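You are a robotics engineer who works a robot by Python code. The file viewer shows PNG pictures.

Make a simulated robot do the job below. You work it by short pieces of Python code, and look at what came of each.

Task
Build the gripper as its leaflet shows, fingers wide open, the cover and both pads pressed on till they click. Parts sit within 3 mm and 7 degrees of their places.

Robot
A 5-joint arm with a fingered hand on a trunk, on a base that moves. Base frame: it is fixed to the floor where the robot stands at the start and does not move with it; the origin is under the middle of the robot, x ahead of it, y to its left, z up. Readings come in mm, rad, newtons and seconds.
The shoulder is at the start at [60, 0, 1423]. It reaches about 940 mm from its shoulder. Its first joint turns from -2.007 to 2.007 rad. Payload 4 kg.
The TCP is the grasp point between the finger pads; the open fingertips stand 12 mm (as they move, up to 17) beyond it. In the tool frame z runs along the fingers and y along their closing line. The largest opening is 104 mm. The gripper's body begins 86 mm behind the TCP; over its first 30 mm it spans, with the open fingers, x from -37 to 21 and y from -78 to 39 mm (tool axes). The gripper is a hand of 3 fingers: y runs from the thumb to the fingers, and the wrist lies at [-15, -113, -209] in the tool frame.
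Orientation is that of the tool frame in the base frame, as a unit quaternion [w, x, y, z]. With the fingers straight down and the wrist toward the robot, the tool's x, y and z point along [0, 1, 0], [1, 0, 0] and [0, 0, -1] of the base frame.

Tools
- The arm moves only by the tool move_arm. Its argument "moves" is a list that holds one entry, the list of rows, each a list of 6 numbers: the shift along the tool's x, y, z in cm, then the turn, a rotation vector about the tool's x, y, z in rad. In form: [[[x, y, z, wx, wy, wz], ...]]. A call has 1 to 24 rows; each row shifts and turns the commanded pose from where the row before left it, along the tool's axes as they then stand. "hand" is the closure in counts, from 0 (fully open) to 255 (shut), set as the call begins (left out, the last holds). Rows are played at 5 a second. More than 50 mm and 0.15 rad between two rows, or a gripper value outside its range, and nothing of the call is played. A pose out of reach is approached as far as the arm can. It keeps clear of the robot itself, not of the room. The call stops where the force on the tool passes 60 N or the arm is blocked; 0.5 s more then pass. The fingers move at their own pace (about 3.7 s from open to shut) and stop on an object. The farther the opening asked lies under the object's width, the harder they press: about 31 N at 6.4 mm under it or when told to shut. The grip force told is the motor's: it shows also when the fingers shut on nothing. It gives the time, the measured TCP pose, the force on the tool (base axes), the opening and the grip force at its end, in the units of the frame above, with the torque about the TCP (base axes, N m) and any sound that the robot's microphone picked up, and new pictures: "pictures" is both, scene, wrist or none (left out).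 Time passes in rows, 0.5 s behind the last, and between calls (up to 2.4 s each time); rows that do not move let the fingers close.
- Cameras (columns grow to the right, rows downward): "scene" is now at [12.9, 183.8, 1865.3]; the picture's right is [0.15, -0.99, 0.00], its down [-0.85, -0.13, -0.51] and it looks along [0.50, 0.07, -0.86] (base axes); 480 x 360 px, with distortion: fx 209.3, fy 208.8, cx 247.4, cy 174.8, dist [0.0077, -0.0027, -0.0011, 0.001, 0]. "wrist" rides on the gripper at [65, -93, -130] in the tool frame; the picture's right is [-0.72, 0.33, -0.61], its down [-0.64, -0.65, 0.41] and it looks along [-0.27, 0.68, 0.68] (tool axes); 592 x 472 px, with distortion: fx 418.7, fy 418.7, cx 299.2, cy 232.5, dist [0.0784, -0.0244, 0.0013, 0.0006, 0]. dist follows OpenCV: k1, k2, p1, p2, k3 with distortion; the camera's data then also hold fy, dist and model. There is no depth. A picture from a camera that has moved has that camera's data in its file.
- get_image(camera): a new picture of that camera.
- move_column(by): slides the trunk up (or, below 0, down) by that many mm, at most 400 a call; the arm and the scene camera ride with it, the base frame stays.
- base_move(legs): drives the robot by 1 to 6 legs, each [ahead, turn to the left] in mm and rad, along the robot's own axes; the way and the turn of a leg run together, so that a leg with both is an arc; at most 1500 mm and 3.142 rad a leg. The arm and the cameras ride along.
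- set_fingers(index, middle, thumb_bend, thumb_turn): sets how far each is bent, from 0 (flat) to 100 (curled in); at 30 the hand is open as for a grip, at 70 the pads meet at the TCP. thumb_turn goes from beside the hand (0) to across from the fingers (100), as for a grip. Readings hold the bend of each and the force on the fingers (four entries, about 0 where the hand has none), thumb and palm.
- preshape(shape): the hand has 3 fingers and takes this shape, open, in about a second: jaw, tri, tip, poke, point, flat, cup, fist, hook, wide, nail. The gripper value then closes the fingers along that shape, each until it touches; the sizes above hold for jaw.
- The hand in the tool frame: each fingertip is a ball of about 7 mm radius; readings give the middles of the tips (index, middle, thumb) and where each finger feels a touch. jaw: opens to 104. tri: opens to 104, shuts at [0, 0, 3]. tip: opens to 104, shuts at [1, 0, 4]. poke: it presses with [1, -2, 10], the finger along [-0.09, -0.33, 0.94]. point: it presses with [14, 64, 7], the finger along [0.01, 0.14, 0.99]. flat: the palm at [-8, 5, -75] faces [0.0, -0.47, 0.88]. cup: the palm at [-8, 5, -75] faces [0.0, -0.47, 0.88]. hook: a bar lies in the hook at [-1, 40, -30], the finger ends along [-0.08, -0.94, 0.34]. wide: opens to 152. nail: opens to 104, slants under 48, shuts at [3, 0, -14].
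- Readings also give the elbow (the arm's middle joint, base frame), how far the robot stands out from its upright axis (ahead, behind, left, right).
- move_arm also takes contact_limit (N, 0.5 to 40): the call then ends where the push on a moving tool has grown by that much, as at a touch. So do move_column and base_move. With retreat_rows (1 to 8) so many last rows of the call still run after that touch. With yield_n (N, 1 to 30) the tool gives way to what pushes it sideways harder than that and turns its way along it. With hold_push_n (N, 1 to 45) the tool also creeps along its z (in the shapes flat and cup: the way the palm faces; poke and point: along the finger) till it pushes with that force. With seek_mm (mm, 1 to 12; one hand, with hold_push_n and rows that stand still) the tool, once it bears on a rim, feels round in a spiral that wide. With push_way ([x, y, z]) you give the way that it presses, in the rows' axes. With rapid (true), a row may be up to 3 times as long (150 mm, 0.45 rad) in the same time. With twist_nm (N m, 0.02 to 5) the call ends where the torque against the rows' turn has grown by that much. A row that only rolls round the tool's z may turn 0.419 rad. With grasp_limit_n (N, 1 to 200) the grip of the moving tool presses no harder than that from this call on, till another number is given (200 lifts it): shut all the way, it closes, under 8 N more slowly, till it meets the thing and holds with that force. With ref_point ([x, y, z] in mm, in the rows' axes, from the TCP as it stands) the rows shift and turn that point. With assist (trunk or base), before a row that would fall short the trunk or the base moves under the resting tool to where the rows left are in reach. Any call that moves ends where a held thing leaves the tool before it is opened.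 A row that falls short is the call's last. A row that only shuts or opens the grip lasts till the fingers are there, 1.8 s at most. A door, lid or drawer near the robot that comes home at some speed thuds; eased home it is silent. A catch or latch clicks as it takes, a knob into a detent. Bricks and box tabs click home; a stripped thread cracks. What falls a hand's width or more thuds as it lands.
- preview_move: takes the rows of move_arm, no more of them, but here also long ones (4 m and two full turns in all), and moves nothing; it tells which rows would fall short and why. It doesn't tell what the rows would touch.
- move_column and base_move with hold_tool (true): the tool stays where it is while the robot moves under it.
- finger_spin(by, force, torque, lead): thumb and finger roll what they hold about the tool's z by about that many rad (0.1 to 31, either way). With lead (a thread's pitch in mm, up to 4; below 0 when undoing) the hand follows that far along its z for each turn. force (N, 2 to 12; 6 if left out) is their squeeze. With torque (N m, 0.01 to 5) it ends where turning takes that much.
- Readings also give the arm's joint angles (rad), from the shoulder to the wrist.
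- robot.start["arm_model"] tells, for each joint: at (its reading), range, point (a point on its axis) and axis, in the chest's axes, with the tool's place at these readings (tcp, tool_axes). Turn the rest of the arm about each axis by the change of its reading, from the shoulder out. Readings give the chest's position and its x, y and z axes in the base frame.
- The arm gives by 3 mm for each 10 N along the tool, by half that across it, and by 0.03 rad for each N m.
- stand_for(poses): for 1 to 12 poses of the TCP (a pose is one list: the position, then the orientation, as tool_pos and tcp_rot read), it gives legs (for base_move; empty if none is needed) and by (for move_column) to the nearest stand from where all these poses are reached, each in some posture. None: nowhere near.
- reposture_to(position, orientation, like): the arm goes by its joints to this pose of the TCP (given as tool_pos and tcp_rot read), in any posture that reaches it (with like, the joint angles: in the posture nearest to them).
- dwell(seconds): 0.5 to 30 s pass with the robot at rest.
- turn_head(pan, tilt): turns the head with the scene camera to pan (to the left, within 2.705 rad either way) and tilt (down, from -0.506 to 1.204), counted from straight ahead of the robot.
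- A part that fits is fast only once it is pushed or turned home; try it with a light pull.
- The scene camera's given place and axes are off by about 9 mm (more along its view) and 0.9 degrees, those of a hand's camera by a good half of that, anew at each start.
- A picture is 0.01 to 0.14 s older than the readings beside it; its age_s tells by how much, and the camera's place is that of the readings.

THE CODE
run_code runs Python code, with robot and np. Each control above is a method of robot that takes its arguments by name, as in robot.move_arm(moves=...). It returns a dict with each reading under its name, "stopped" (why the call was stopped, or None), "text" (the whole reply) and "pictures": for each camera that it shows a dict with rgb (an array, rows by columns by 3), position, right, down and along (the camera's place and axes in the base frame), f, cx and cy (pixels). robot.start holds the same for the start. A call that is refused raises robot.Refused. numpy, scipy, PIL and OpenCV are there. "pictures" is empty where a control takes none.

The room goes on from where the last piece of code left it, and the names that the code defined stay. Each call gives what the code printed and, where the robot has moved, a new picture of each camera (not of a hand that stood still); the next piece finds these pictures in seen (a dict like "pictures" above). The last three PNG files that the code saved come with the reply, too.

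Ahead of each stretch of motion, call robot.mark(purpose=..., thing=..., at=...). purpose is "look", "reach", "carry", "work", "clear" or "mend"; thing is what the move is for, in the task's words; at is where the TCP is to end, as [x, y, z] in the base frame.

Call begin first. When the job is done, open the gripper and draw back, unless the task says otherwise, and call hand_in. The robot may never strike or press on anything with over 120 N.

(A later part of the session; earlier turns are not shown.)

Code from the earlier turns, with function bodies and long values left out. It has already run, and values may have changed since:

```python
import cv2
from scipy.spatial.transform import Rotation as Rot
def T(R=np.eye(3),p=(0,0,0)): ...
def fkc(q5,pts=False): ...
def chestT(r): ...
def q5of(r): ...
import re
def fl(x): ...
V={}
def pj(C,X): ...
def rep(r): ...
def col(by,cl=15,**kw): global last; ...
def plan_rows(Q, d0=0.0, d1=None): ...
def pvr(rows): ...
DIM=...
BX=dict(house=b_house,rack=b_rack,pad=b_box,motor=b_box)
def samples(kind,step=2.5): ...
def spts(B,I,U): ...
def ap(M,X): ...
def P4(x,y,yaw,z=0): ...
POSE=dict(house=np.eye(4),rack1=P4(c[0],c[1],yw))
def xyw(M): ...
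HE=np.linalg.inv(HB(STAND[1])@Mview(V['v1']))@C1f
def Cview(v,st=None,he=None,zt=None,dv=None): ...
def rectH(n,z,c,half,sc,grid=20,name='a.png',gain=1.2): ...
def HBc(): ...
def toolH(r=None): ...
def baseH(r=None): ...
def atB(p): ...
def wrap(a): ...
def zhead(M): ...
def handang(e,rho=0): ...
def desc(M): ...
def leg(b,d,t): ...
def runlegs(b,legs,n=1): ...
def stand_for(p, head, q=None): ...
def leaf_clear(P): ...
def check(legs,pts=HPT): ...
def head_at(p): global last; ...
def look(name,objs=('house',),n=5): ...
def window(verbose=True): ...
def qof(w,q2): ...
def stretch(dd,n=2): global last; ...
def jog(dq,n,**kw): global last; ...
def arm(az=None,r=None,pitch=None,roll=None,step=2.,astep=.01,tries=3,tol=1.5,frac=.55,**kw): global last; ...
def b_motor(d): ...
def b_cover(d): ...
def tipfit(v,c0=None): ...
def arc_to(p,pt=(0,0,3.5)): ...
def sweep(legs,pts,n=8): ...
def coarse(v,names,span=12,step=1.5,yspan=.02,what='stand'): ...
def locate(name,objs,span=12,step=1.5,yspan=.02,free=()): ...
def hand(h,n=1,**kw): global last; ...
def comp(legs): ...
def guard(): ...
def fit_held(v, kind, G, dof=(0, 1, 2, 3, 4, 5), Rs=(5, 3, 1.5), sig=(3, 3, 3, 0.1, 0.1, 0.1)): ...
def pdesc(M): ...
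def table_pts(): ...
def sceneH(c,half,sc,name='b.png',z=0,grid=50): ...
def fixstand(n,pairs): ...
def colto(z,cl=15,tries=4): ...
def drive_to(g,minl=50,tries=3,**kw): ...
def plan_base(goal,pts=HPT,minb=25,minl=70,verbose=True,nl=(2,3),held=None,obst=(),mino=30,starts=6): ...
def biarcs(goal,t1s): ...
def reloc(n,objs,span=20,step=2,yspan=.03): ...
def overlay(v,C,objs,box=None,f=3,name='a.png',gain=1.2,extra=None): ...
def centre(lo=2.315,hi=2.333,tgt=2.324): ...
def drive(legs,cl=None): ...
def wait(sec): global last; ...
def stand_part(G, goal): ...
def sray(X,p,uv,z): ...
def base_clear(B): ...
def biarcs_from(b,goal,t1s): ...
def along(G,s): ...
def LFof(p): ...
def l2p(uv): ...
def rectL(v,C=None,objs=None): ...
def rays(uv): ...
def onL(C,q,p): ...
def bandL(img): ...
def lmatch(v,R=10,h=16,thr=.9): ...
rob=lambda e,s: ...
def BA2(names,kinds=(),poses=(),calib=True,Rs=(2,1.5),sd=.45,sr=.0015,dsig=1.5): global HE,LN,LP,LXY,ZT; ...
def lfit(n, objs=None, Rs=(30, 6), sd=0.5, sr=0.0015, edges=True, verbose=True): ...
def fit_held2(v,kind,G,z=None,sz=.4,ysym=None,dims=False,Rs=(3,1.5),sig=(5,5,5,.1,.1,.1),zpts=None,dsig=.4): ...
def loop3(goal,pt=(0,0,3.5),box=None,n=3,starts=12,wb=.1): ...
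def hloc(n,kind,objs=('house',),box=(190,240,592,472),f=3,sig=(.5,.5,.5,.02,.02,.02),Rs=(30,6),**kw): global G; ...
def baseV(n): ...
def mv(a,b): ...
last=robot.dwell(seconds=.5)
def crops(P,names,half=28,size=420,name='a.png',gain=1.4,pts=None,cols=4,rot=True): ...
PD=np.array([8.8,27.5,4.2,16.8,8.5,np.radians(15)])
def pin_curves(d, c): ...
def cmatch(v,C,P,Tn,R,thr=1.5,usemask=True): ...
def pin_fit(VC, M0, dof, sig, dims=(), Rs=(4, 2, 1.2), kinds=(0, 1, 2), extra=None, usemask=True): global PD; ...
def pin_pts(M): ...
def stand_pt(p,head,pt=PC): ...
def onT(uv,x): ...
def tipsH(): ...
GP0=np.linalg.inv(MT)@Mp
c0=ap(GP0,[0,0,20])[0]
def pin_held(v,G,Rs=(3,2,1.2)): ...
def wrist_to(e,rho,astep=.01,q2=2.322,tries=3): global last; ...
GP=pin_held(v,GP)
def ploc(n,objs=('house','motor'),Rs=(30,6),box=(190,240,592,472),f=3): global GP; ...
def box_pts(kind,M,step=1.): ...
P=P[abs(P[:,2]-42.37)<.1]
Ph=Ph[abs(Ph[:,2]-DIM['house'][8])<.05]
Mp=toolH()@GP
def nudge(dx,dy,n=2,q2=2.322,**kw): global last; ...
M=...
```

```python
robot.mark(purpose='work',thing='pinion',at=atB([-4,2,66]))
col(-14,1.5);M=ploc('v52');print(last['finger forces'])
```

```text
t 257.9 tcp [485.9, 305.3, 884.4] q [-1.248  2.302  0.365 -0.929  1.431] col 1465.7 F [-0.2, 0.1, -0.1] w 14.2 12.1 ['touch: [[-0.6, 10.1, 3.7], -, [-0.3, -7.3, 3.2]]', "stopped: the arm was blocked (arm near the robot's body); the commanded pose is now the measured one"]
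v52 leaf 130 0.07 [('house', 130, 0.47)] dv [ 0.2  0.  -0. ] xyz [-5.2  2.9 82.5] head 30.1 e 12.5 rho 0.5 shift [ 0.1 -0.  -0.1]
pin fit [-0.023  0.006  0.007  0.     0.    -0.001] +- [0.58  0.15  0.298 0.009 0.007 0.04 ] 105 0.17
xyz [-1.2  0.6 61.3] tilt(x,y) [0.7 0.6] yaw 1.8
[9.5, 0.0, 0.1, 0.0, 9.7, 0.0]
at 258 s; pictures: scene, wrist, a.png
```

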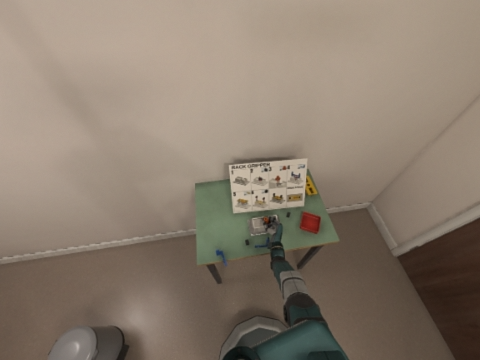

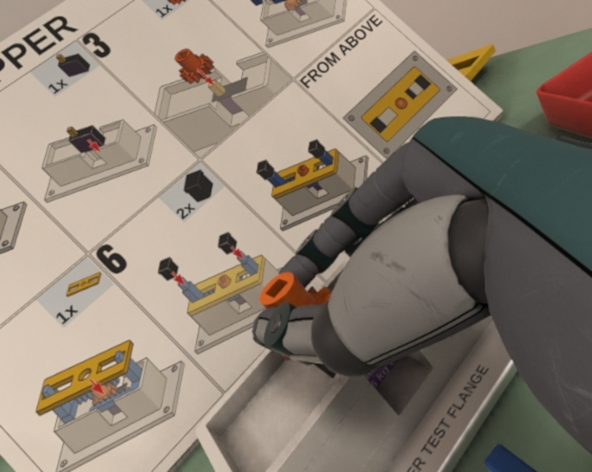

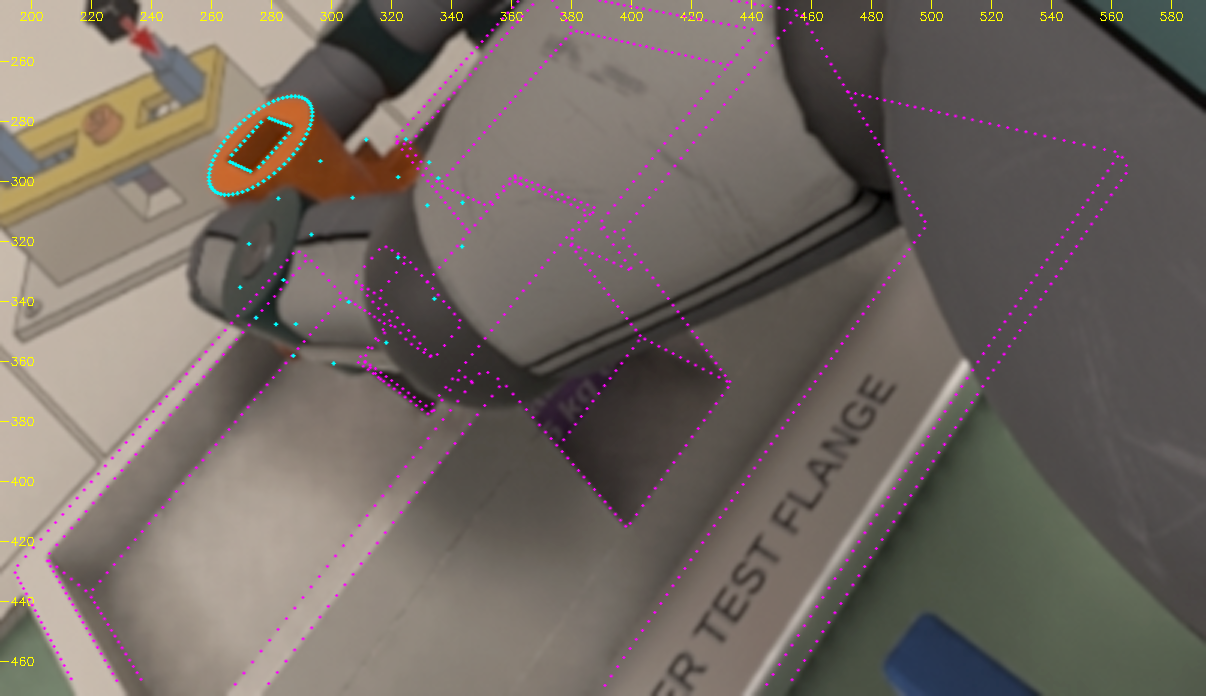

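```python
def stretch_scan(ds=np.arange(-.6,2.5,.15)):
    M,P=fkc(q5of(last),True);u=P[3]-P[1];u/=np.linalg.norm(u);o=[]
    for dd in ds:
        t=robot.preview_move(moves=[[fl(np.r_[M[:3,:3].T@u*dd/10,0,0,0])]])['text'];o.append('%.2f%s'%(dd,'+' if t.startswith('every') else '#'))
    print(' '.join(o))
stretch_scan()
```

```text
-0.60+ -0.45+ -0.30+ -0.15+ 0.00+ 0.15+ 0.30+ 0.45+ 0.60+ 0.75+ 0.90+ 1.05+ 1.20+ 1.35+ 1.50+ 1.65+ 1.80+ 1.95+ 2.10+ 2.25+ 2.40+
at 258 s; pictures: scene, wrist
```

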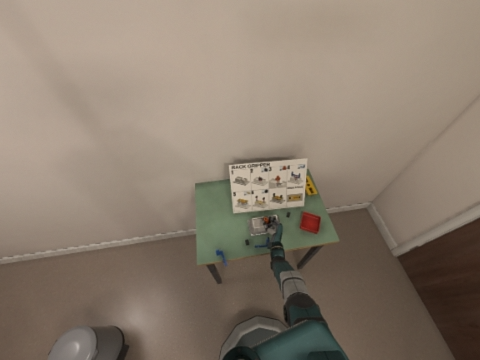

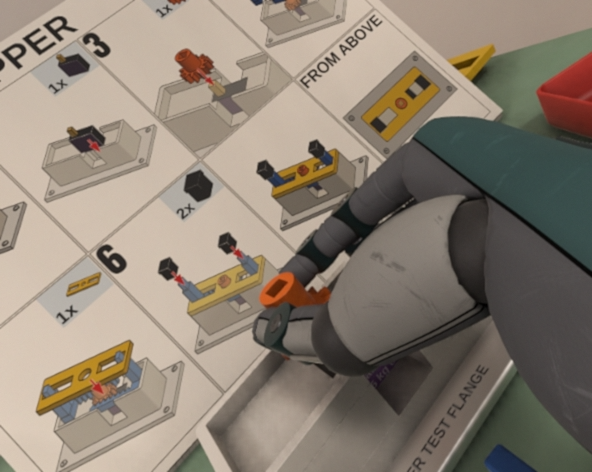

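```python
stretch(1.3,4);M=ploc('v52')
```

```text
t 258.8 tcp [487.2, 305.2, 882.9] q [-1.248  2.309  0.353 -0.923  1.431] col 1465.7 F [0.4, -0.3, 0.0] w 14.2 12.1 ['touch: [[-0.2, 9.8, 3.0], -, [0.8, -6.6, 3.2]]']
v52 leaf 129 0.08 [('house', 134, 0.48)] dv [ 0.9  0.  -0.2] xyz [-4.8  3.  82.4] head 30.1 e 12.5 rho 0.5 shift [0.6 0.1 0.3]
pin fit [ 0.033  0.001 -0.01   0.    -0.001 -0.001] +- [0.582 0.151 0.299 0.009 0.007 0.04 ] 105 0.18
xyz [-0.8  0.7 61.1] tilt(x,y) [0.6 0.5] yaw 1.7
at 259 s; pictures: scene, wrist, a.png
```

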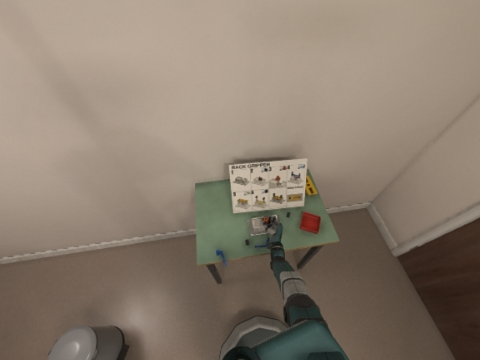

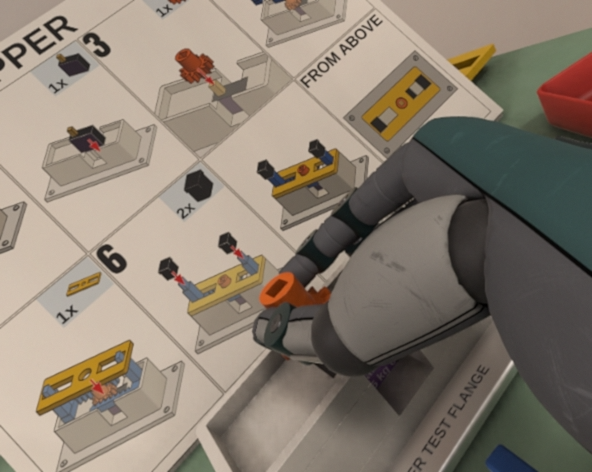

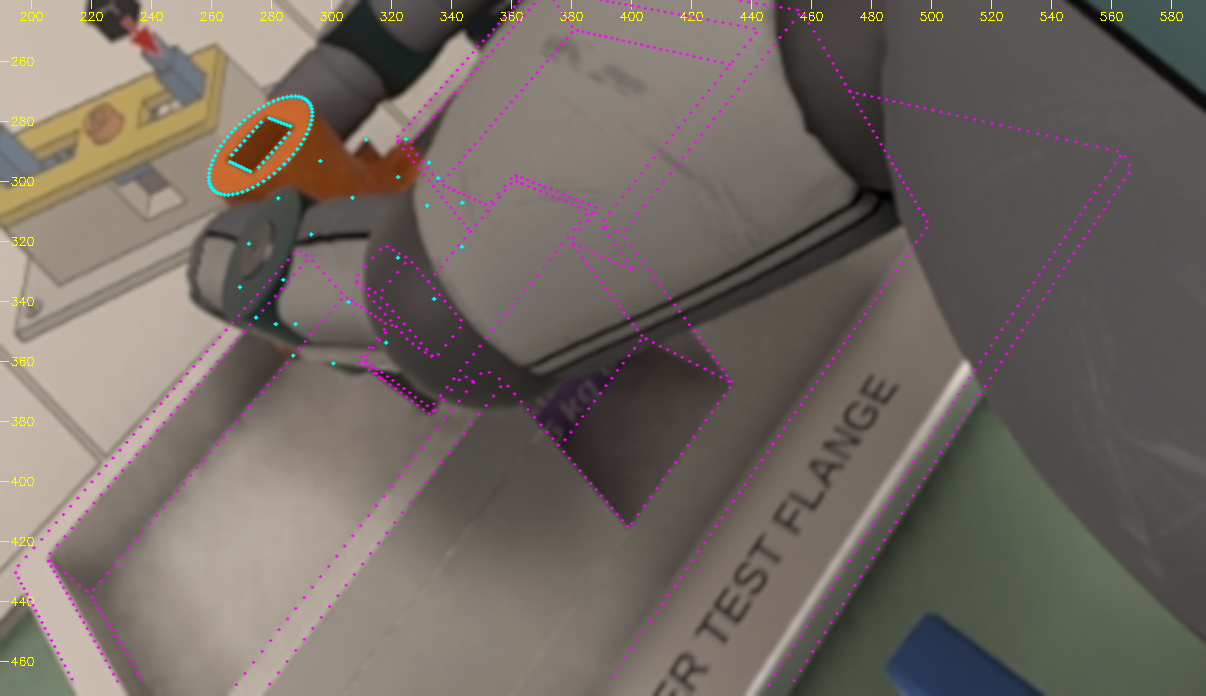

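```python
stretch(.7,3)
col(-14,1.5);M=ploc('v52');print(last['finger forces'])
```

```text
t 259.5 tcp [487.1, 305.1, 882.8] q [-1.248  2.309  0.353 -0.922  1.431] col 1465.7 F [-0.6, 0.7, -0.1] w 14.2 12.5 ['touch: [[0.0, 10.2, 2.5], -, [-0.1, -6.9, 3.6]]']
t 260.6 tcp [487.3, 306.2, 879.6] q [-1.248  2.309  0.351 -0.92   1.431] col 1461.3 F [0.0, -0.2, 0.5] w 14.5 11.7 ['touch: [[0.4, 10.0, 3.2], -, [1.0, -7.1, 2.5]]', 'stopped: the force on the tool changed by as much as was asked; the commanded pose is now the measured one']
v52 leaf 131 0.07 [('house', 141, 0.42)] dv [ 0.9  0.  -0.2] xyz [-4.4  3.2 78.2] head 30.1 e 12.5 rho 0.5 shift [-1.1  1.4  0.3]
pin fit [-1.73   0.117  0.313 -0.025  0.032  0.092] +- [0.654 0.221 0.331 0.03  0.016 0.067] 37 0.26
xyz [-2.7  0.4 57.2] tilt(x,y) [2.3 2.1] yaw 7.0
[10.2, 0.1, 0.0, 0.0, 10.2, 0.0]
at 261 s; pictures: scene, wrist, a.png
```

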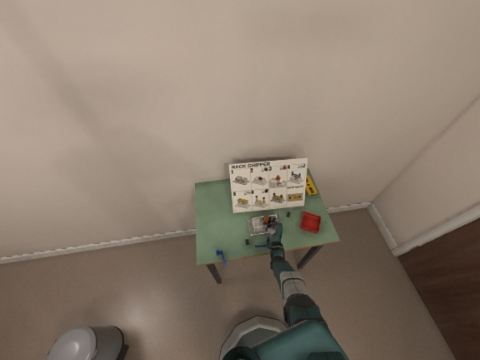

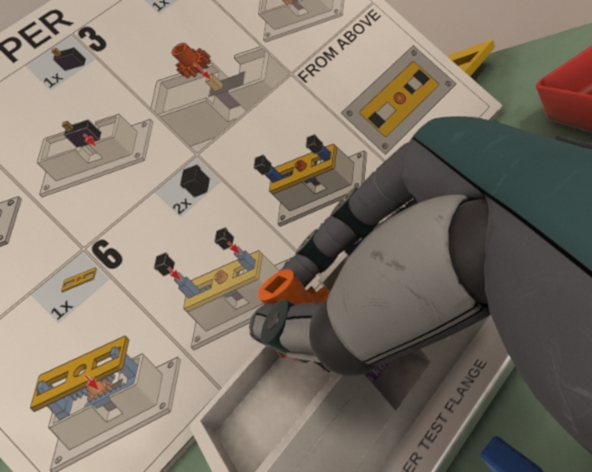

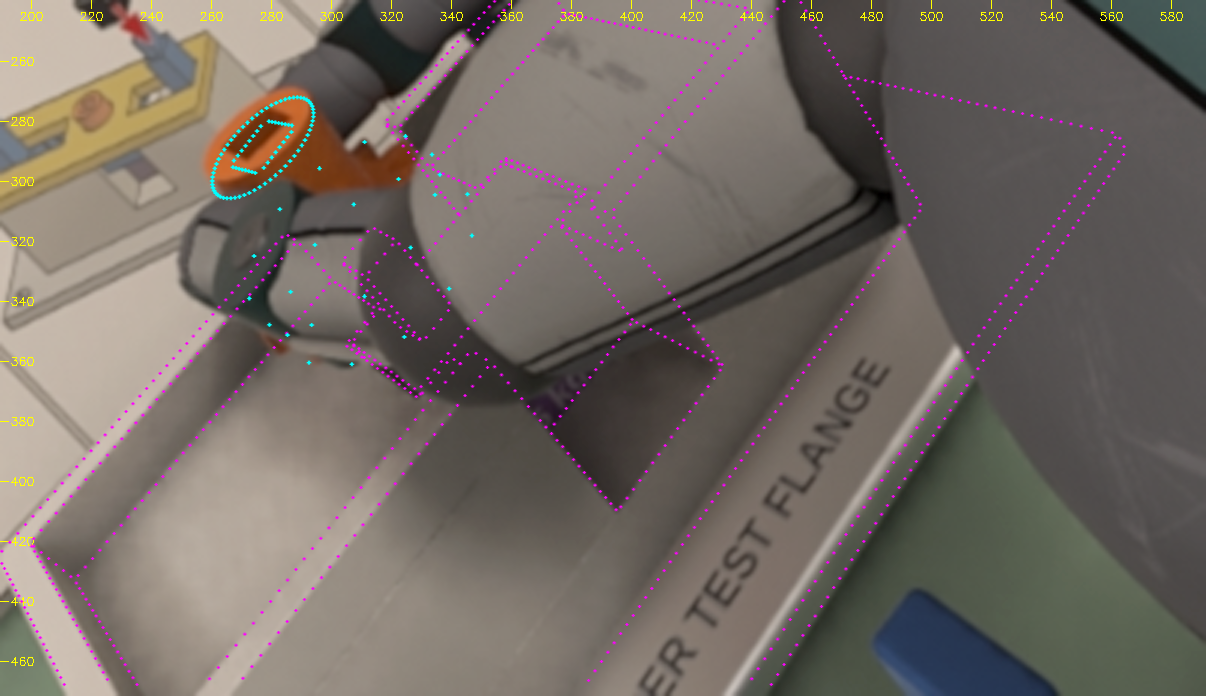

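```python
def top_init(v,G):
    # move G so that its top face's centre matches the light orange patch
    im=v['w']['rgb'].astype(float);u=pj(HE,ap(G,[0,0,PD[1]]))[0];x0,y0=(u-32).astype(int);c=im[y0:y0+64,x0:x0+64];o=(c[...,0]>1.5*c[...,1])&(c[...,1]>1.3*c[...,2])
    m=o&(c[...,0]>.87*np.percentile(c[...,0][o],95));h=cv2.convexHull(np.argwhere(m)[:,::-1].astype(np.int32));mo=cv2.moments(h);uc=np.array([mo['m10'],mo['m01']])/mo['m00']+[x0,y0]
    p=ap(G,[0,0,PD[1]])[0];d=HE[:3,:3]@rays([uc])[0];d/=np.linalg.norm(d);return T(p=HE[:3,3]+d*np.linalg.norm(p-HE[:3,3])-p)@G
def pin_held(v,G,Rs=(3,2,1.2)):
    G=top_init(v,G)
    for i in range(2): G=pin_fit([(v,HE)],G,range(6),(2,2,2,.2,.2,.1),usemask=False,Rs=(3,2,1.2),extra=lambda M:[(ap(M,[0,0,20])[0][2]-c0[2])/.25])
    return G
for n in ('v47','v51','v52'):
    v=V[n];g=pin_held(v,GP0);print(n,pdesc(Cview(v)@np.linalg.inv(HE)@g),ap(g,[0,0,20]).round(1),v['r']['fingertips'])
GP=g;overlay(v,HE,[('house',P4(0,0,0,900))],(230,250,350,370),8,'a.png',1.4,extra=pin_pts(GP))
```

```text
pin fit [ 0.071 -0.2    0.124 -0.004 -0.003  0.029] +- [0.281 0.101 0.145 0.008 0.006 0.04 ] 106 0.16
pin fit [ 0.004 -0.011 -0.001  0.     0.001  0.003] +- [0.279 0.106 0.147 0.008 0.006 0.04 ] 106 0.17
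v47 xyz [ -31.5 -145.7   -0.9] tilt(x,y) [0.2 0.9] yaw -25.0 [[-0.3  4.5  2.3]] [[-0.5, 15.3, 3.6], [-7.6, -3.8, -53.5], [0.2, -11.2, 1.4]]
pin fit [-0.448 -0.421  0.317 -0.038 -0.007  0.015] +- [0.285 0.107 0.148 0.009 0.007 0.035] 105 0.18
pin fit [-0.012  0.004  0.002  0.    -0.     0.005] +- [0.283 0.107 0.153 0.009 0.007 0.036] 105 0.19
v51 xyz [-2.3  2.2 61.5] tilt(x,y) [0.9 0.6] yaw 2.2 [[-0.5  3.5  2.3]] [[0.0, 14.3, 4.5], [-8.3, -2.2, -59.5], [0.0, -12.7, 3.2]]
pin fit [-0.421 -0.083  0.222  0.019  0.002  0.007] +- [0.286 0.109 0.148 0.008 0.006 0.038] 105 0.18
pin fit [-0.005 -0.008 -0.009 -0.     0.001  0.005] +- [0.286 0.112 0.146 0.008 0.007 0.037] 105 0.18
v52 xyz [-0.7  1.7 58.4] tilt(x,y) [ 1.5 -2.7] yaw 1.7 [[0.7 4.2 2.3]] [[-0.2, 15.0, 4.2], [-8.3, -2.2, -59.5], [1.6, -12.2, 3.6]]
at 261 s; pictures: a.png
```

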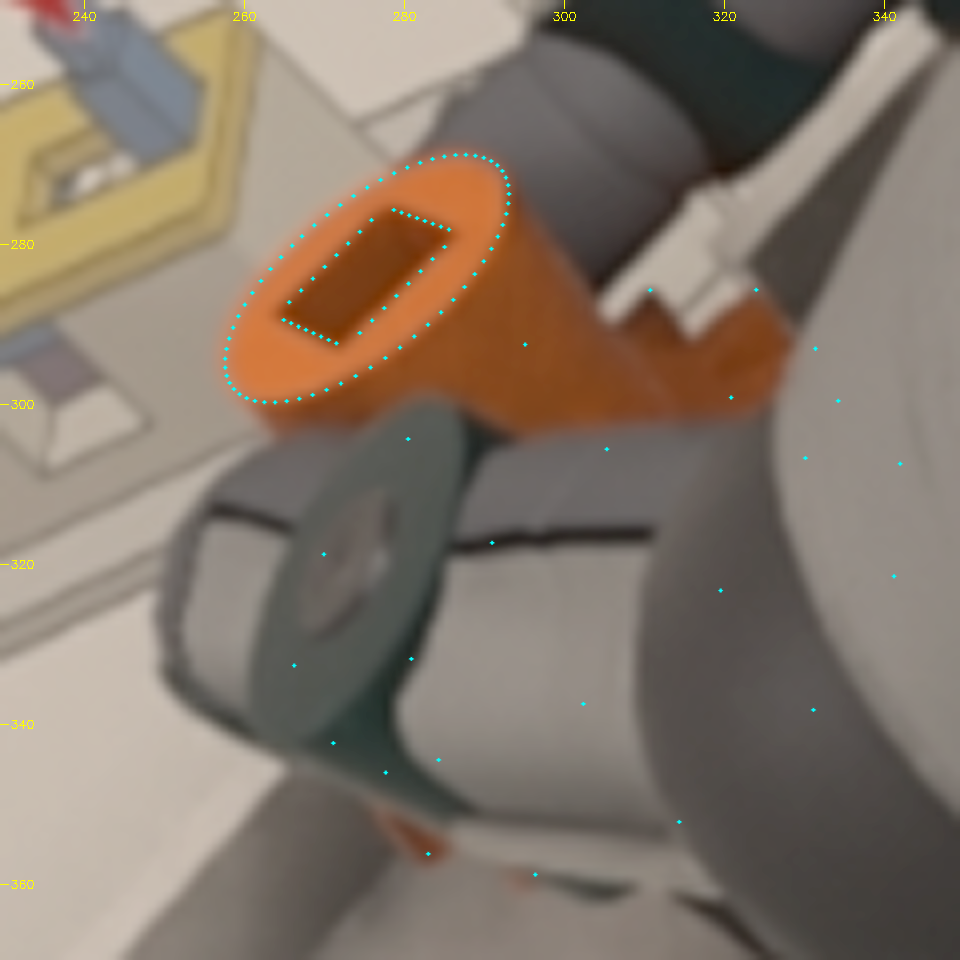

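```python
nudge(.7,-2.1,3);M=ploc('v53');print(last['fingertips'])
```

```text
nudge [ 0.003 -0.001] dz 0.1
t 261.9 tcp [489.0, 304.5, 880.1] q [-1.244  2.299  0.37  -0.929  1.431] col 1461.3 F [0.7, 0.2, -0.3] w 15.9 12.1 ['touch: [[0.0, 9.5, 2.5], -, [-0.1, -7.3, 3.2]]']
v53 leaf 132 0.07 [('house', 143, 0.39)] dv [ 1.   0.  -0.2] xyz [-4.3  1.1 78.7] head 30.0 e 12.5 rho 0.5 shift [0.4 0.6 1. ]
pin fit [ 0.114 -0.525  0.04  -0.028 -0.008  0.028] +- [0.283 0.108 0.144 0.009 0.007 0.037] 108 0.2
pin fit [ 0.005 -0.    -0.001  0.001 -0.     0.003] +- [0.279 0.111 0.148 0.009 0.007 0.037] 108 0.19
xyz [-0.6 -1.1 58.5] tilt(x,y) [ 1.  -1.2] yaw 3.3
[[-0.2, 15.0, 4.2], [-8.3, -2.2, -59.5], [1.1, -12.9, 2.2]]
at 262 s; pictures: scene, wrist, a.png
```

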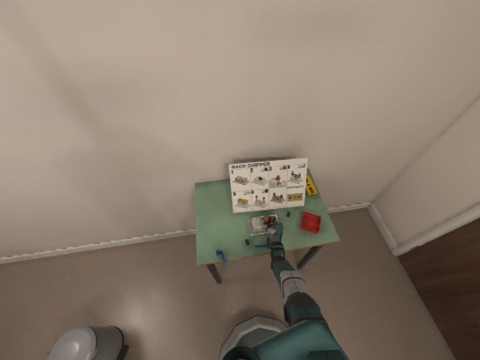

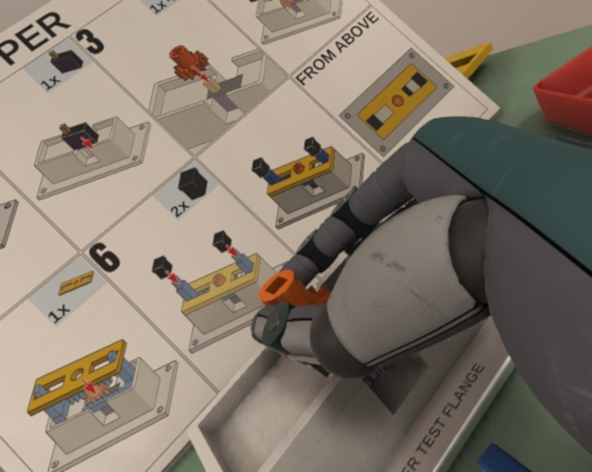

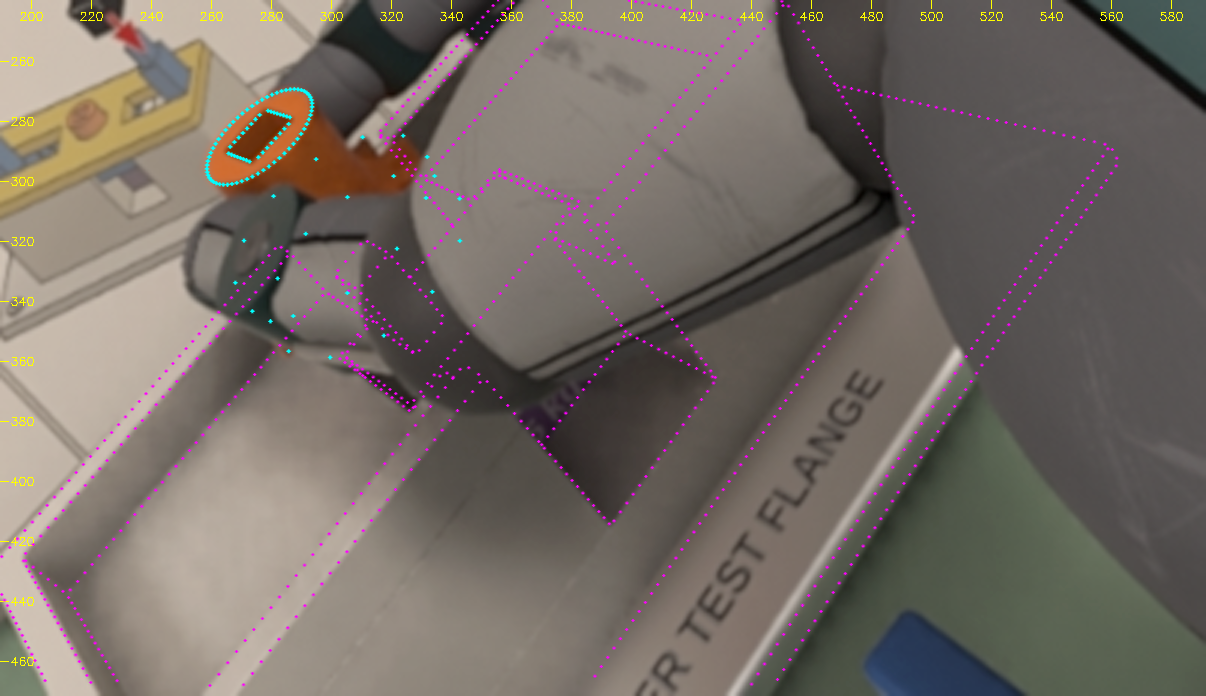

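```python
def nudge(dx,dy,n=3,dd=0.,**kw):
    global last
    q=q5of(last);X=HBc()@chestT(last);f=lambda d:(X@fkc(q+d))[:3,3]
    A=np.array([[1,0,0,0,0],[0,1,0,-1,0]],float);J=np.array([(f(a*1e-4)-f(a*0))/1e-4 for a in A]).T
    M,P=fkc(q,True);u=X[:3,:3]@(P[3]-P[1]);u/=np.linalg.norm(u)
    c=np.linalg.solve(J[:2],np.array([dx,dy])-dd*u[:2]);print('nudge',c.round(4),'dz %.1f'%(J[2]@c+dd*u[2]))
    last=robot.move_arm(moves=[plan_rows([q+c@A*(i+1)/n for i in range(n)],dd/n,dd)],pictures='none',**kw);rep(last)
nudge(.9,1.0,4,1.5);M=ploc('v53');print(last['fingertips'])
```

```text
nudge [-0.002  0.   ] dz -1.3
t 262.9 tcp [489.1, 304.9, 880.5] q [-1.246  2.297  0.372 -0.929  1.431] col 1461.3 F [0.4, 0.2, -1.1] w 16.3 12.1 ['touch: [[0.8, 10.7, 3.5], -, [0.0, -7.8, 2.7]]']
v53 leaf 131 0.07 [('house', 134, 0.41)] dv [ 0.9  0.  -0.2] xyz [-4.1  1.5 79.1] head 30.0 e 12.5 rho 0.5 shift [-0.3 -1.  -1.4]
pin fit [-0.389 -0.761  0.501 -0.106 -0.06  -0.017] +- [0.279 0.114 0.147 0.009 0.007 0.036] 102 0.17
pin fit [-0.007 -0.001  0.003  0.     0.    -0.003] +- [0.271 0.099 0.171 0.009 0.007 0.036] 102 0.17
xyz [ 0.5 -2.1 59. ] tilt(x,y) [-2.7  4.7] yaw 2.4
[[1.6, 13.9, 4.0], [-8.3, -2.2, -59.5], [0.2, -13.6, 2.9]]
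at 263 s; pictures: scene, wrist, a.png
```

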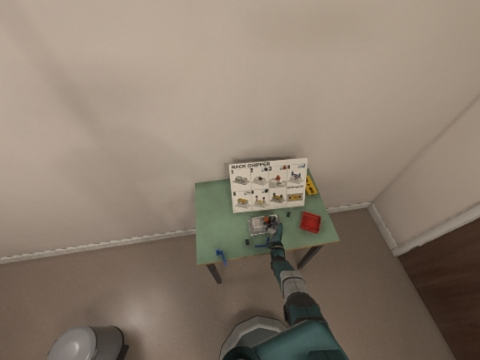

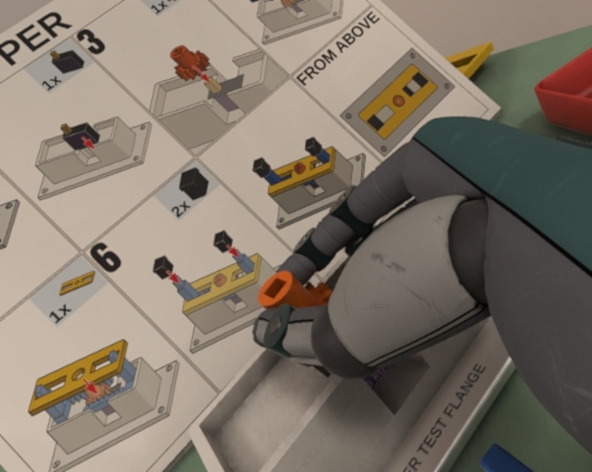

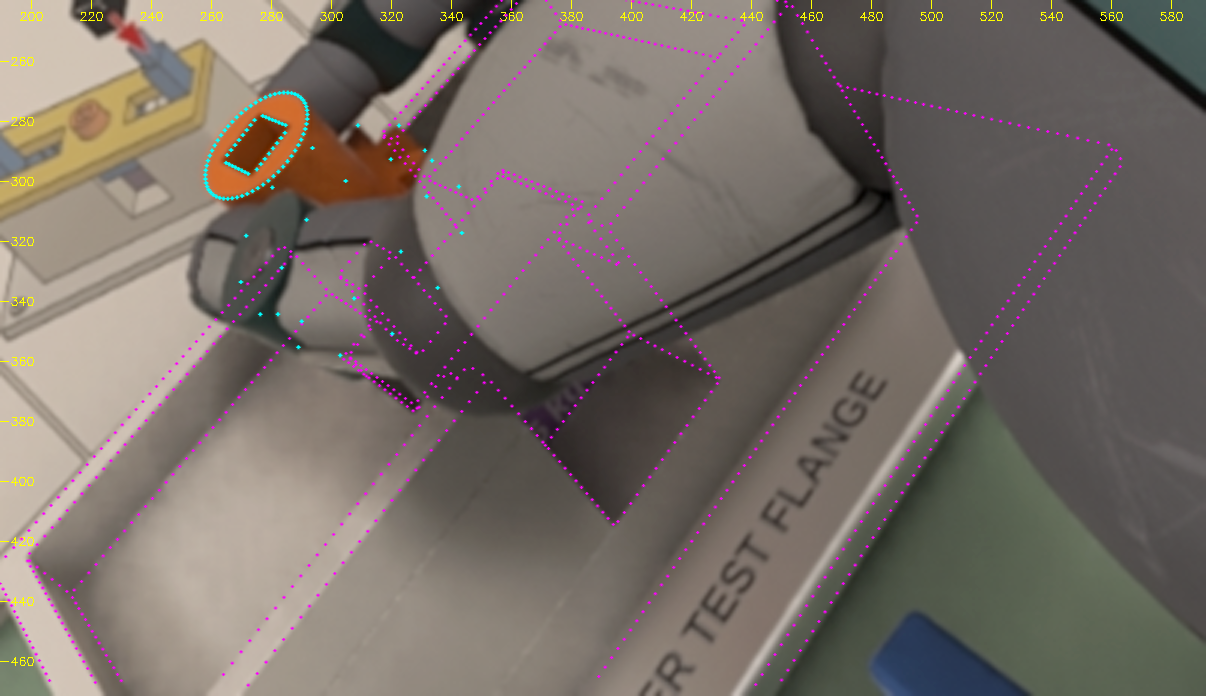

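```python
print(window())
q=q5of(last)
for nm,d in [('q2-',[0,-.01,0,.01,0]),('q2+',[0,.004,0,-.004,0]),('q3-',[0,0,-.005,.005,0]),('q3+',[0,0,.01,-.01,0]),('q1+',[.005,0,0,0,0]),('q1-',[-.005,0,0,0,0])]:
    Q=[q+np.array(d)*(i+1) for i in range(24)];bad=pvr(plan_rows(Q));print(nm,''.join('#' if i+1 in bad else '.' for i in range(24)))
print(last['text'])
```

```text
window -1 ....####.#######.##...## 2.291
window 1 ..#.....#..........#.... 2.3
[np.float64(2.2910000000000004), np.float64(2.3000000000000003)]
q2- ########################
q2+ ........................
q3- ........................
q3+ ..................#...##
q1+ ............###.#.##.###
q1- .......#..#.##.##.###.##
t: 262.9
tool_pos: [489.1, 304.9, 880.5]
tcp_rot: [-0.289, 0.689, 0.366, 0.555]
ft_force: [0.4, 0.2, -1.1]
wrist_torque: [-0.06, 0.03, 0.01]
grip_width: 16.3
grasp_force: 12.1
shape: tip
bend: [65.0, 100.0, 65.0, 100.0]
finger forces: [10.0, 0.0, 0.0, 0.0, 10.0, 0.0]
fingertips: [[1.6, 13.9, 4.0], [-8.3, -2.2, -59.5], [0.2, -13.6, 2.9]]
touch: [[0.8, 10.7, 3.5], -, [0.0, -7.8, 2.7]]
joint angles: [-1.246, 2.297, 0.0, 0.372, 0.0, -0.929, 1.431]
elbow: [91.9, 137.8, 1206.7]
joints allow a turn about the tool's z of: [0.0, 0.0]
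trunk travel left (down, up): [-975.0, 15.0]
robot x, y, heading: [-160.6, 118.0, -0.935]
stands out: [304.0, 286.0, 655.0, 326.0]
chest position: [-159.8, 115.4, 1461.3]
chest axes: [[0.5954, -0.8034, 0.0], [0.8034, 0.5954, -0.0002], [0.0002, 0.0001, 1.0]]
head pan, tilt: [1.201, 0.951]
stops so far: 24
at 263 s; pictures: scene, wrist
```

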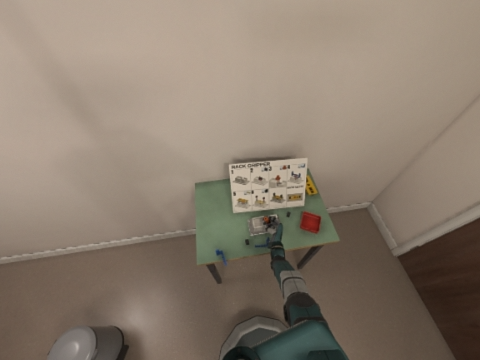

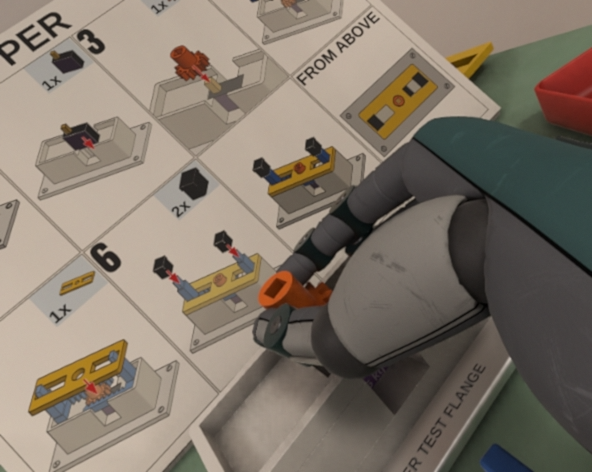

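```python
nudge(0,0.2,8,2.0);M=ploc('v53');print(last['fingertips'])
```

```text
nudge [-0.     0.002] dz -2.5
t 264.5 tcp [489.1, 304.9, 880.5] q [-1.246  2.297  0.372 -0.929  1.431] col 1461.3 F [0.4, -0.1, 0.2] w 17.1 12.2 ['touch: [[0.2, 9.8, 2.3], -, [-0.1, -8.1, 2.6]]']
v53 leaf 131 0.07 [('house', 135, 0.4)] dv [ 0.9  0.  -0.2] xyz [-4.1  1.5 79.1] head 30.0 e 12.5 rho 0.5 shift [-0.   0.1 -0.1]
pin fit [ 0.3   -0.172 -0.282  0.034  0.026 -0.01 ] +- [0.27  0.094 0.171 0.009 0.007 0.038] 106 0.18
pin fit [ 0.005  0.005 -0.003  0.001 -0.    -0.005] +- [0.275 0.096 0.162 0.009 0.007 0.038] 105 0.17
xyz [ 0.2 -2.  58.5] tilt(x,y) [-1.2  2.8] yaw 1.4
[[1.6, 14.1, 3.7], [-8.3, -2.2, -59.5], [0.2, -13.6, 2.9]]
at 265 s; pictures: scene, wrist, a.png
```

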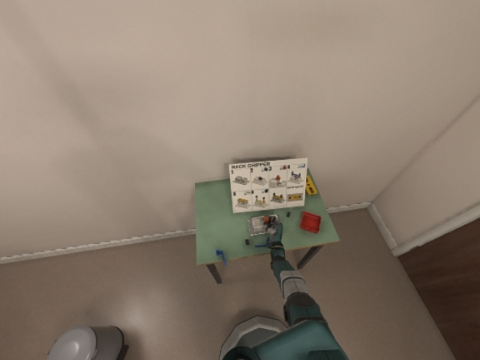

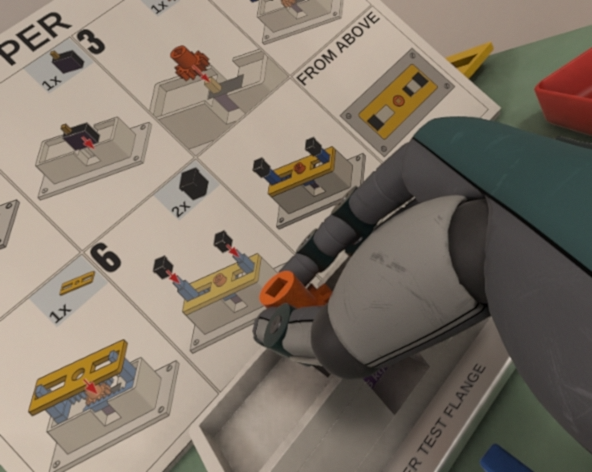

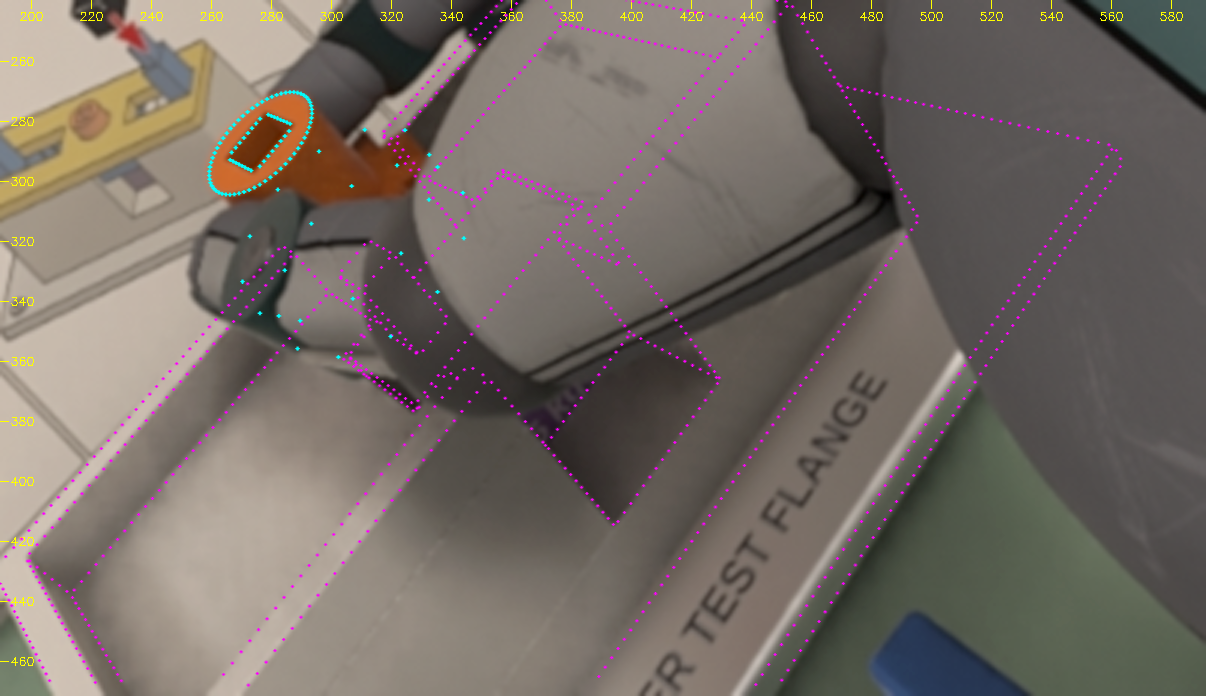

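```python
import ast
def cmd_offset(n=12):
    r=last;R=Rot.from_quat(np.roll(r['tcp_rot'],-1)).as_matrix();tips=np.array(r['fingertips'])@R.T+r['tool_pos'];rg=np.random.default_rng(0);o=[]
    for i in range(n):
        d=rg.uniform(-.5,.5,3);t=robot.preview_move(moves=[[fl(np.r_[d/10,0,0,0])]])['text']
        p=np.array(ast.literal_eval(re.search(r'\(base frame\): (\[\[.*\]\])',t).group(1)));o.append((p-tips-R@d).mean(0))
    o=np.mean(o,0);M,P=fkc(q5of(last),True);u=chestT(last)[:3,:3]@(P[3]-P[1]);u/=np.linalg.norm(u)
    print('cmd-meas (H)',(HBc()[:3,:3]@o).round(2),'stretch %.2f'%(o@u));return o
cmd_offset()
```

```text
cmd-meas (H) [-1.01  0.08 -0.55] stretch -0.18
at 265 s; pictures: scene, wrist
```

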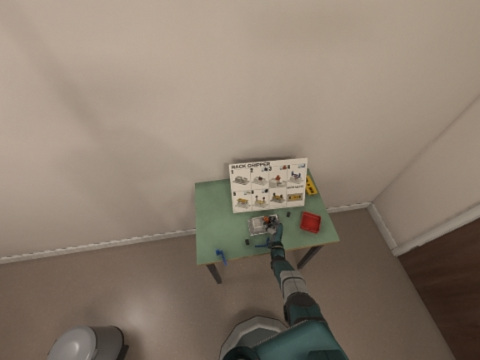

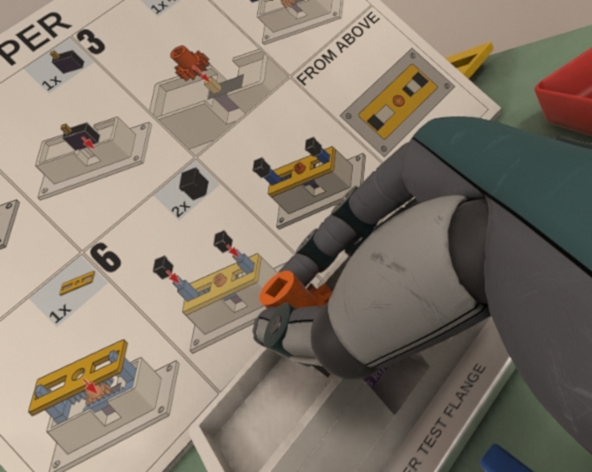

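```python
nudge(0,0.5,1,1.6);M=ploc('v53');print(last['fingertips']);cmd_offset()
```

```text
nudge [-0.001  0.002] dz -2.0
t 264.8 tcp [489.1, 304.9, 880.5] q [-1.246  2.297  0.372 -0.929  1.431] col 1461.3 F [-0.3, -0.1, 0.2] w 17.1 12.6 ['touch: [[-1.1, 9.8, 3.3], -, [0.6, -7.3, 1.7]]']
v53 leaf 131 0.07 [('house', 136, 0.41)] dv [ 0.9  0.  -0.2] xyz [-4.1  1.5 79.1] head 30.0 e 12.5 rho 0.5 shift [-0.  0.  0.]
pin fit [-0.024 -0.274  0.044  0.    -0.001 -0.002] +- [0.275 0.096 0.162 0.009 0.007 0.037] 105 0.17
pin fit [ 0.003 -0.007 -0.01  -0.001  0.001  0.005] +- [0.275 0.095 0.162 0.009 0.007 0.037] 105 0.17
xyz [ 0.2 -2.  58.4] tilt(x,y) [-1.2  2.8] yaw 1.5
[[1.6, 14.1, 3.7], [-8.3, -2.2, -59.5], [0.2, -13.6, 2.9]]
cmd-meas (H) [-0.93  0.04 -0.57] stretch -0.11
at 265 s; pictures: scene, wrist, a.png
```

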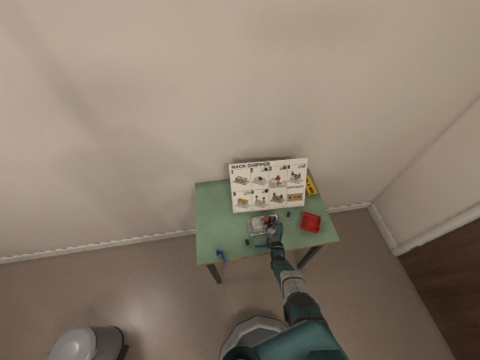

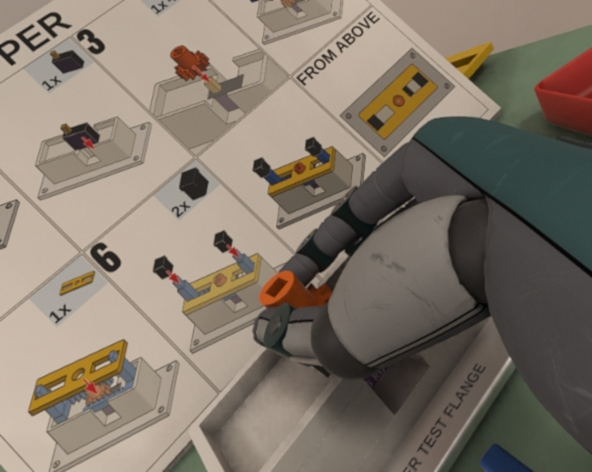

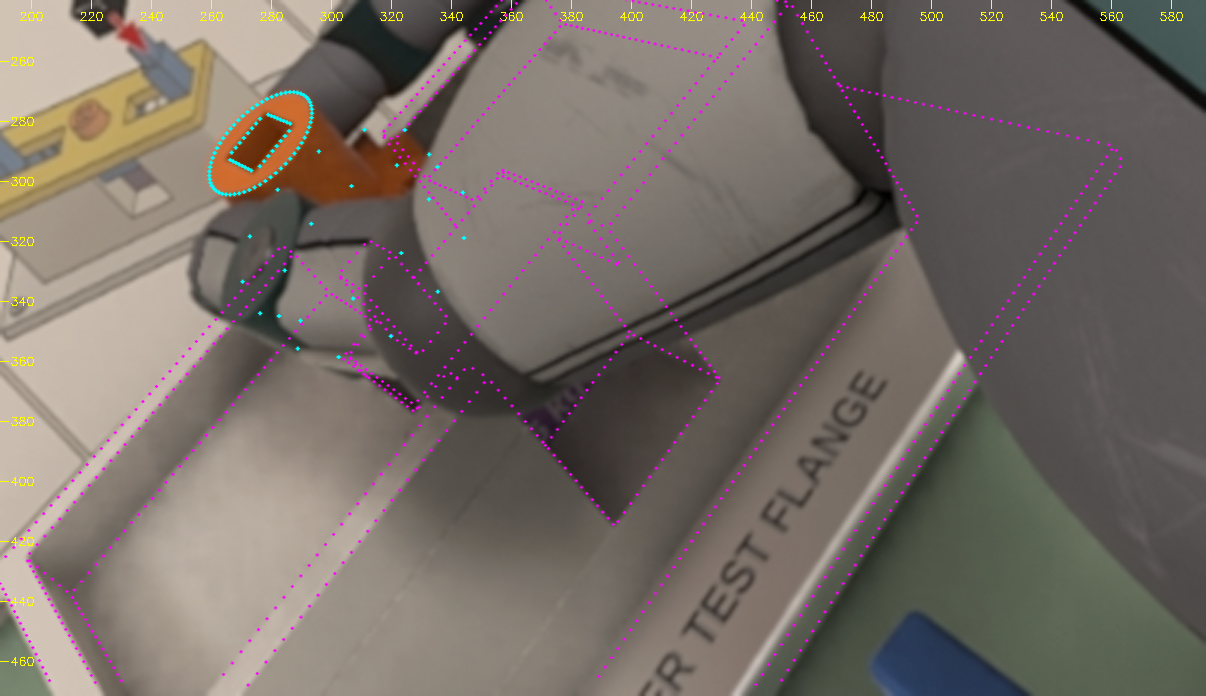

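```python
q=q5of(last)
Q=[q+np.array([0,-.01,0,.01,0])*(i+1) for i in range(10)];print(robot.preview_move(moves=[plan_rows(Q)])['text']);print(robot.preview_move(moves=[[[0.]*6]])['text'])
# single steps with a large wrist part so that a refusal shows
for d1 in (-.012,-.006,0,.006,.012):
    s=''
    for k in np.arange(-.01,.06,.002):
        Q=[q+np.array([d1,k,-k*1.96,k*.96+.03,0])];s+='#' if pvr(plan_rows(Q)) else '.'
    print('%.3f'%d1,s)
for d1 in (0,):
    s=''
    for k in np.arange(-.01,.06,.002):
        Q=[q+np.array([d1,k,0,-k+.03,0])];s+='#' if pvr(plan_rows(Q)) else '.'
    print('q2 only',s)
```

```text
would fall short: row 1, 2, 3, 4, 5, 6, 7, 8, 9, 10 (row 1: the arm would meet the robot's body; short by 4.0 mm and 0.0 rad; the last pose is in reach with the trunk moved by -100.0 mm; with assist the robot looks for a place from which the rows are in reach)
fingertips at the last pose, as now bent (base frame): [[552.0, 316.0, 926.0], [503.0, 273.0, 930.0], [529.0, 330.0, 925.0]]
every row is in reach
fingertips at the last pose, as now bent (base frame): [[502.0, 300.0, 881.0], [453.0, 257.0, 885.0], [479.0, 314.0, 880.0]]
-0.012 ####....###########################
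-0.006 ##......###########################
0.000 ##......###########################
0.006 ##......###########################
0.012 ###.....###########################
q2 only #........##########################
at 265 s; pictures: scene, wrist
```

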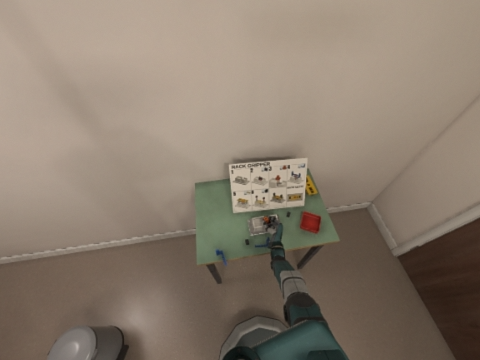

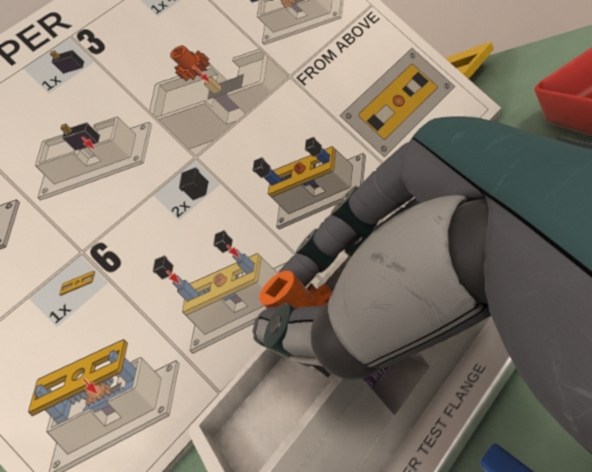

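```python
for k,w in ((.01,.03),(.02,.03),(.01,-.03),(.02,-.03),(.02,0),(.03,0)):
    print(k,w,robot.preview_move(moves=[plan_rows([q+np.array([0,k,0,-k+w,0])])])['text'].split('\n')[0][:130])
for step in (.001,.002,.003,.004,.005,.006,.008):
    Q=[q+np.array([0,1,0,-1,0])*step*(i+1)+[0,0,0,.022*((i+1)%2),0] for i in range(24)];bad=pvr(plan_rows(Q))
    Q=[q+np.array([0,1,0,-1,0])*step*(i+1) for i in range(24)];bad2=pvr(plan_rows(Q))
    print(step,''.join('#' if i+1 in bad else '.' for i in range(24)),''.join('#' if i+1 in bad2 else '.' for i in range(24)))
```

```text
0.01 0.03 would fall short: row 1 (row 1: the arm would meet the robot's body; short by 6.0 mm and 0.017 rad; another posture of the arm rea
0.02 0.03 would fall short: row 1 (row 1: the arm would meet the robot's body; short by 19.0 mm and 0.035 rad; the last pose is in reach wit
0.01 -0.03 would fall short: row 1 (row 1: the arm would meet the robot's body; short by 6.0 mm and 0.035 rad; the last pose is in reach with
0.02 -0.03 would fall short: row 1 (row 1: the arm would meet the robot's body; short by 10.0 mm and 0.035 rad; the last pose is in reach wit
0.02 0 would fall short: row 1 (row 1: the arm would meet the robot's body; short by 14.0 mm and 0.0 rad; the last pose is in reach with 
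0.03 0 would fall short: row 1 (row 1: the arm would meet the robot's body; short by 21.0 mm and 0.0 rad; the last pose is in reach with 
0.001 .......#................ ........................
0.002 ..#..#..#..#..#.##.#..#. ........................
0.003 ..#.#.##############.##. ........................
0.004 .#.#...##..#.......#..#. ....#...................
0.005 .##.#.###.##.##.#.##.### .#..#.#.#.#####....#.#..
0.006 .##.#.######.##.#.##..#. .##.#.######.##.#.##.##.
0.008 ###.######.#..#.####.##. ###.#.###.#####....#.##.
at 265 s; pictures: scene, wrist
```

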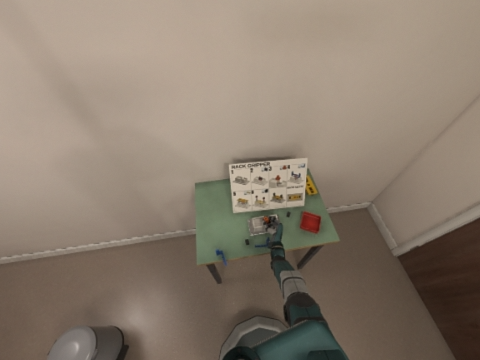

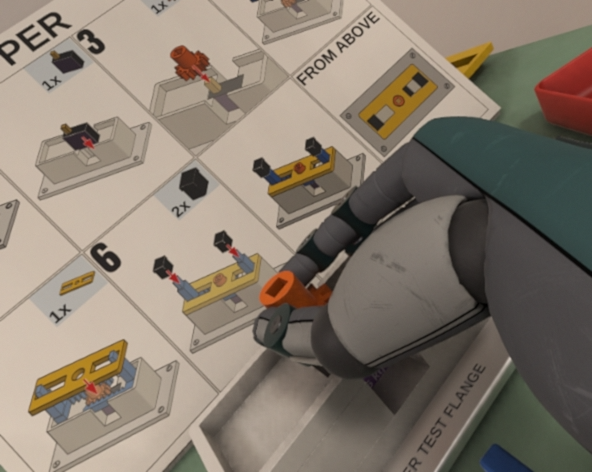

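```python
stretch(.9,18);M=ploc('v53');print(last['fingertips'])
```

```text
t 268.5 tcp [489.1, 304.9, 880.5] q [-1.246  2.297  0.372 -0.929  1.431] col 1461.3 F [-0.4, -0.3, -0.4] w 15.8 12.5 ['mean force: [0.23, -0.01, -0.12]', 'touch: [[0.4, 10.2, 3.3], -, [0.1, -7.5, 3.0]]']
v53 leaf 132 0.08 [('house', 136, 0.41)] dv [ 0.9  0.  -0.2] xyz [-4.1  1.5 79.1] head 30.0 e 12.5 rho 0.5 shift [ 0. -0.  0.]
pin fit [-0.076 -0.114 -0.01   0.024  0.014 -0.006] +- [0.276 0.096 0.163 0.009 0.007 0.036] 108 0.17
pin fit [ 0.    -0.004 -0.004  0.     0.001 -0.   ] +- [0.278 0.098 0.158 0.008 0.007 0.036] 108 0.16
xyz [-0.  -1.5 58.7] tilt(x,y) [-0.3  1.4] yaw 1.1
[[-0.2, 15.4, 3.6], [-8.3, -2.2, -59.5], [0.2, -13.6, 2.9]]
at 269 s; pictures: scene, wrist, a.png
```

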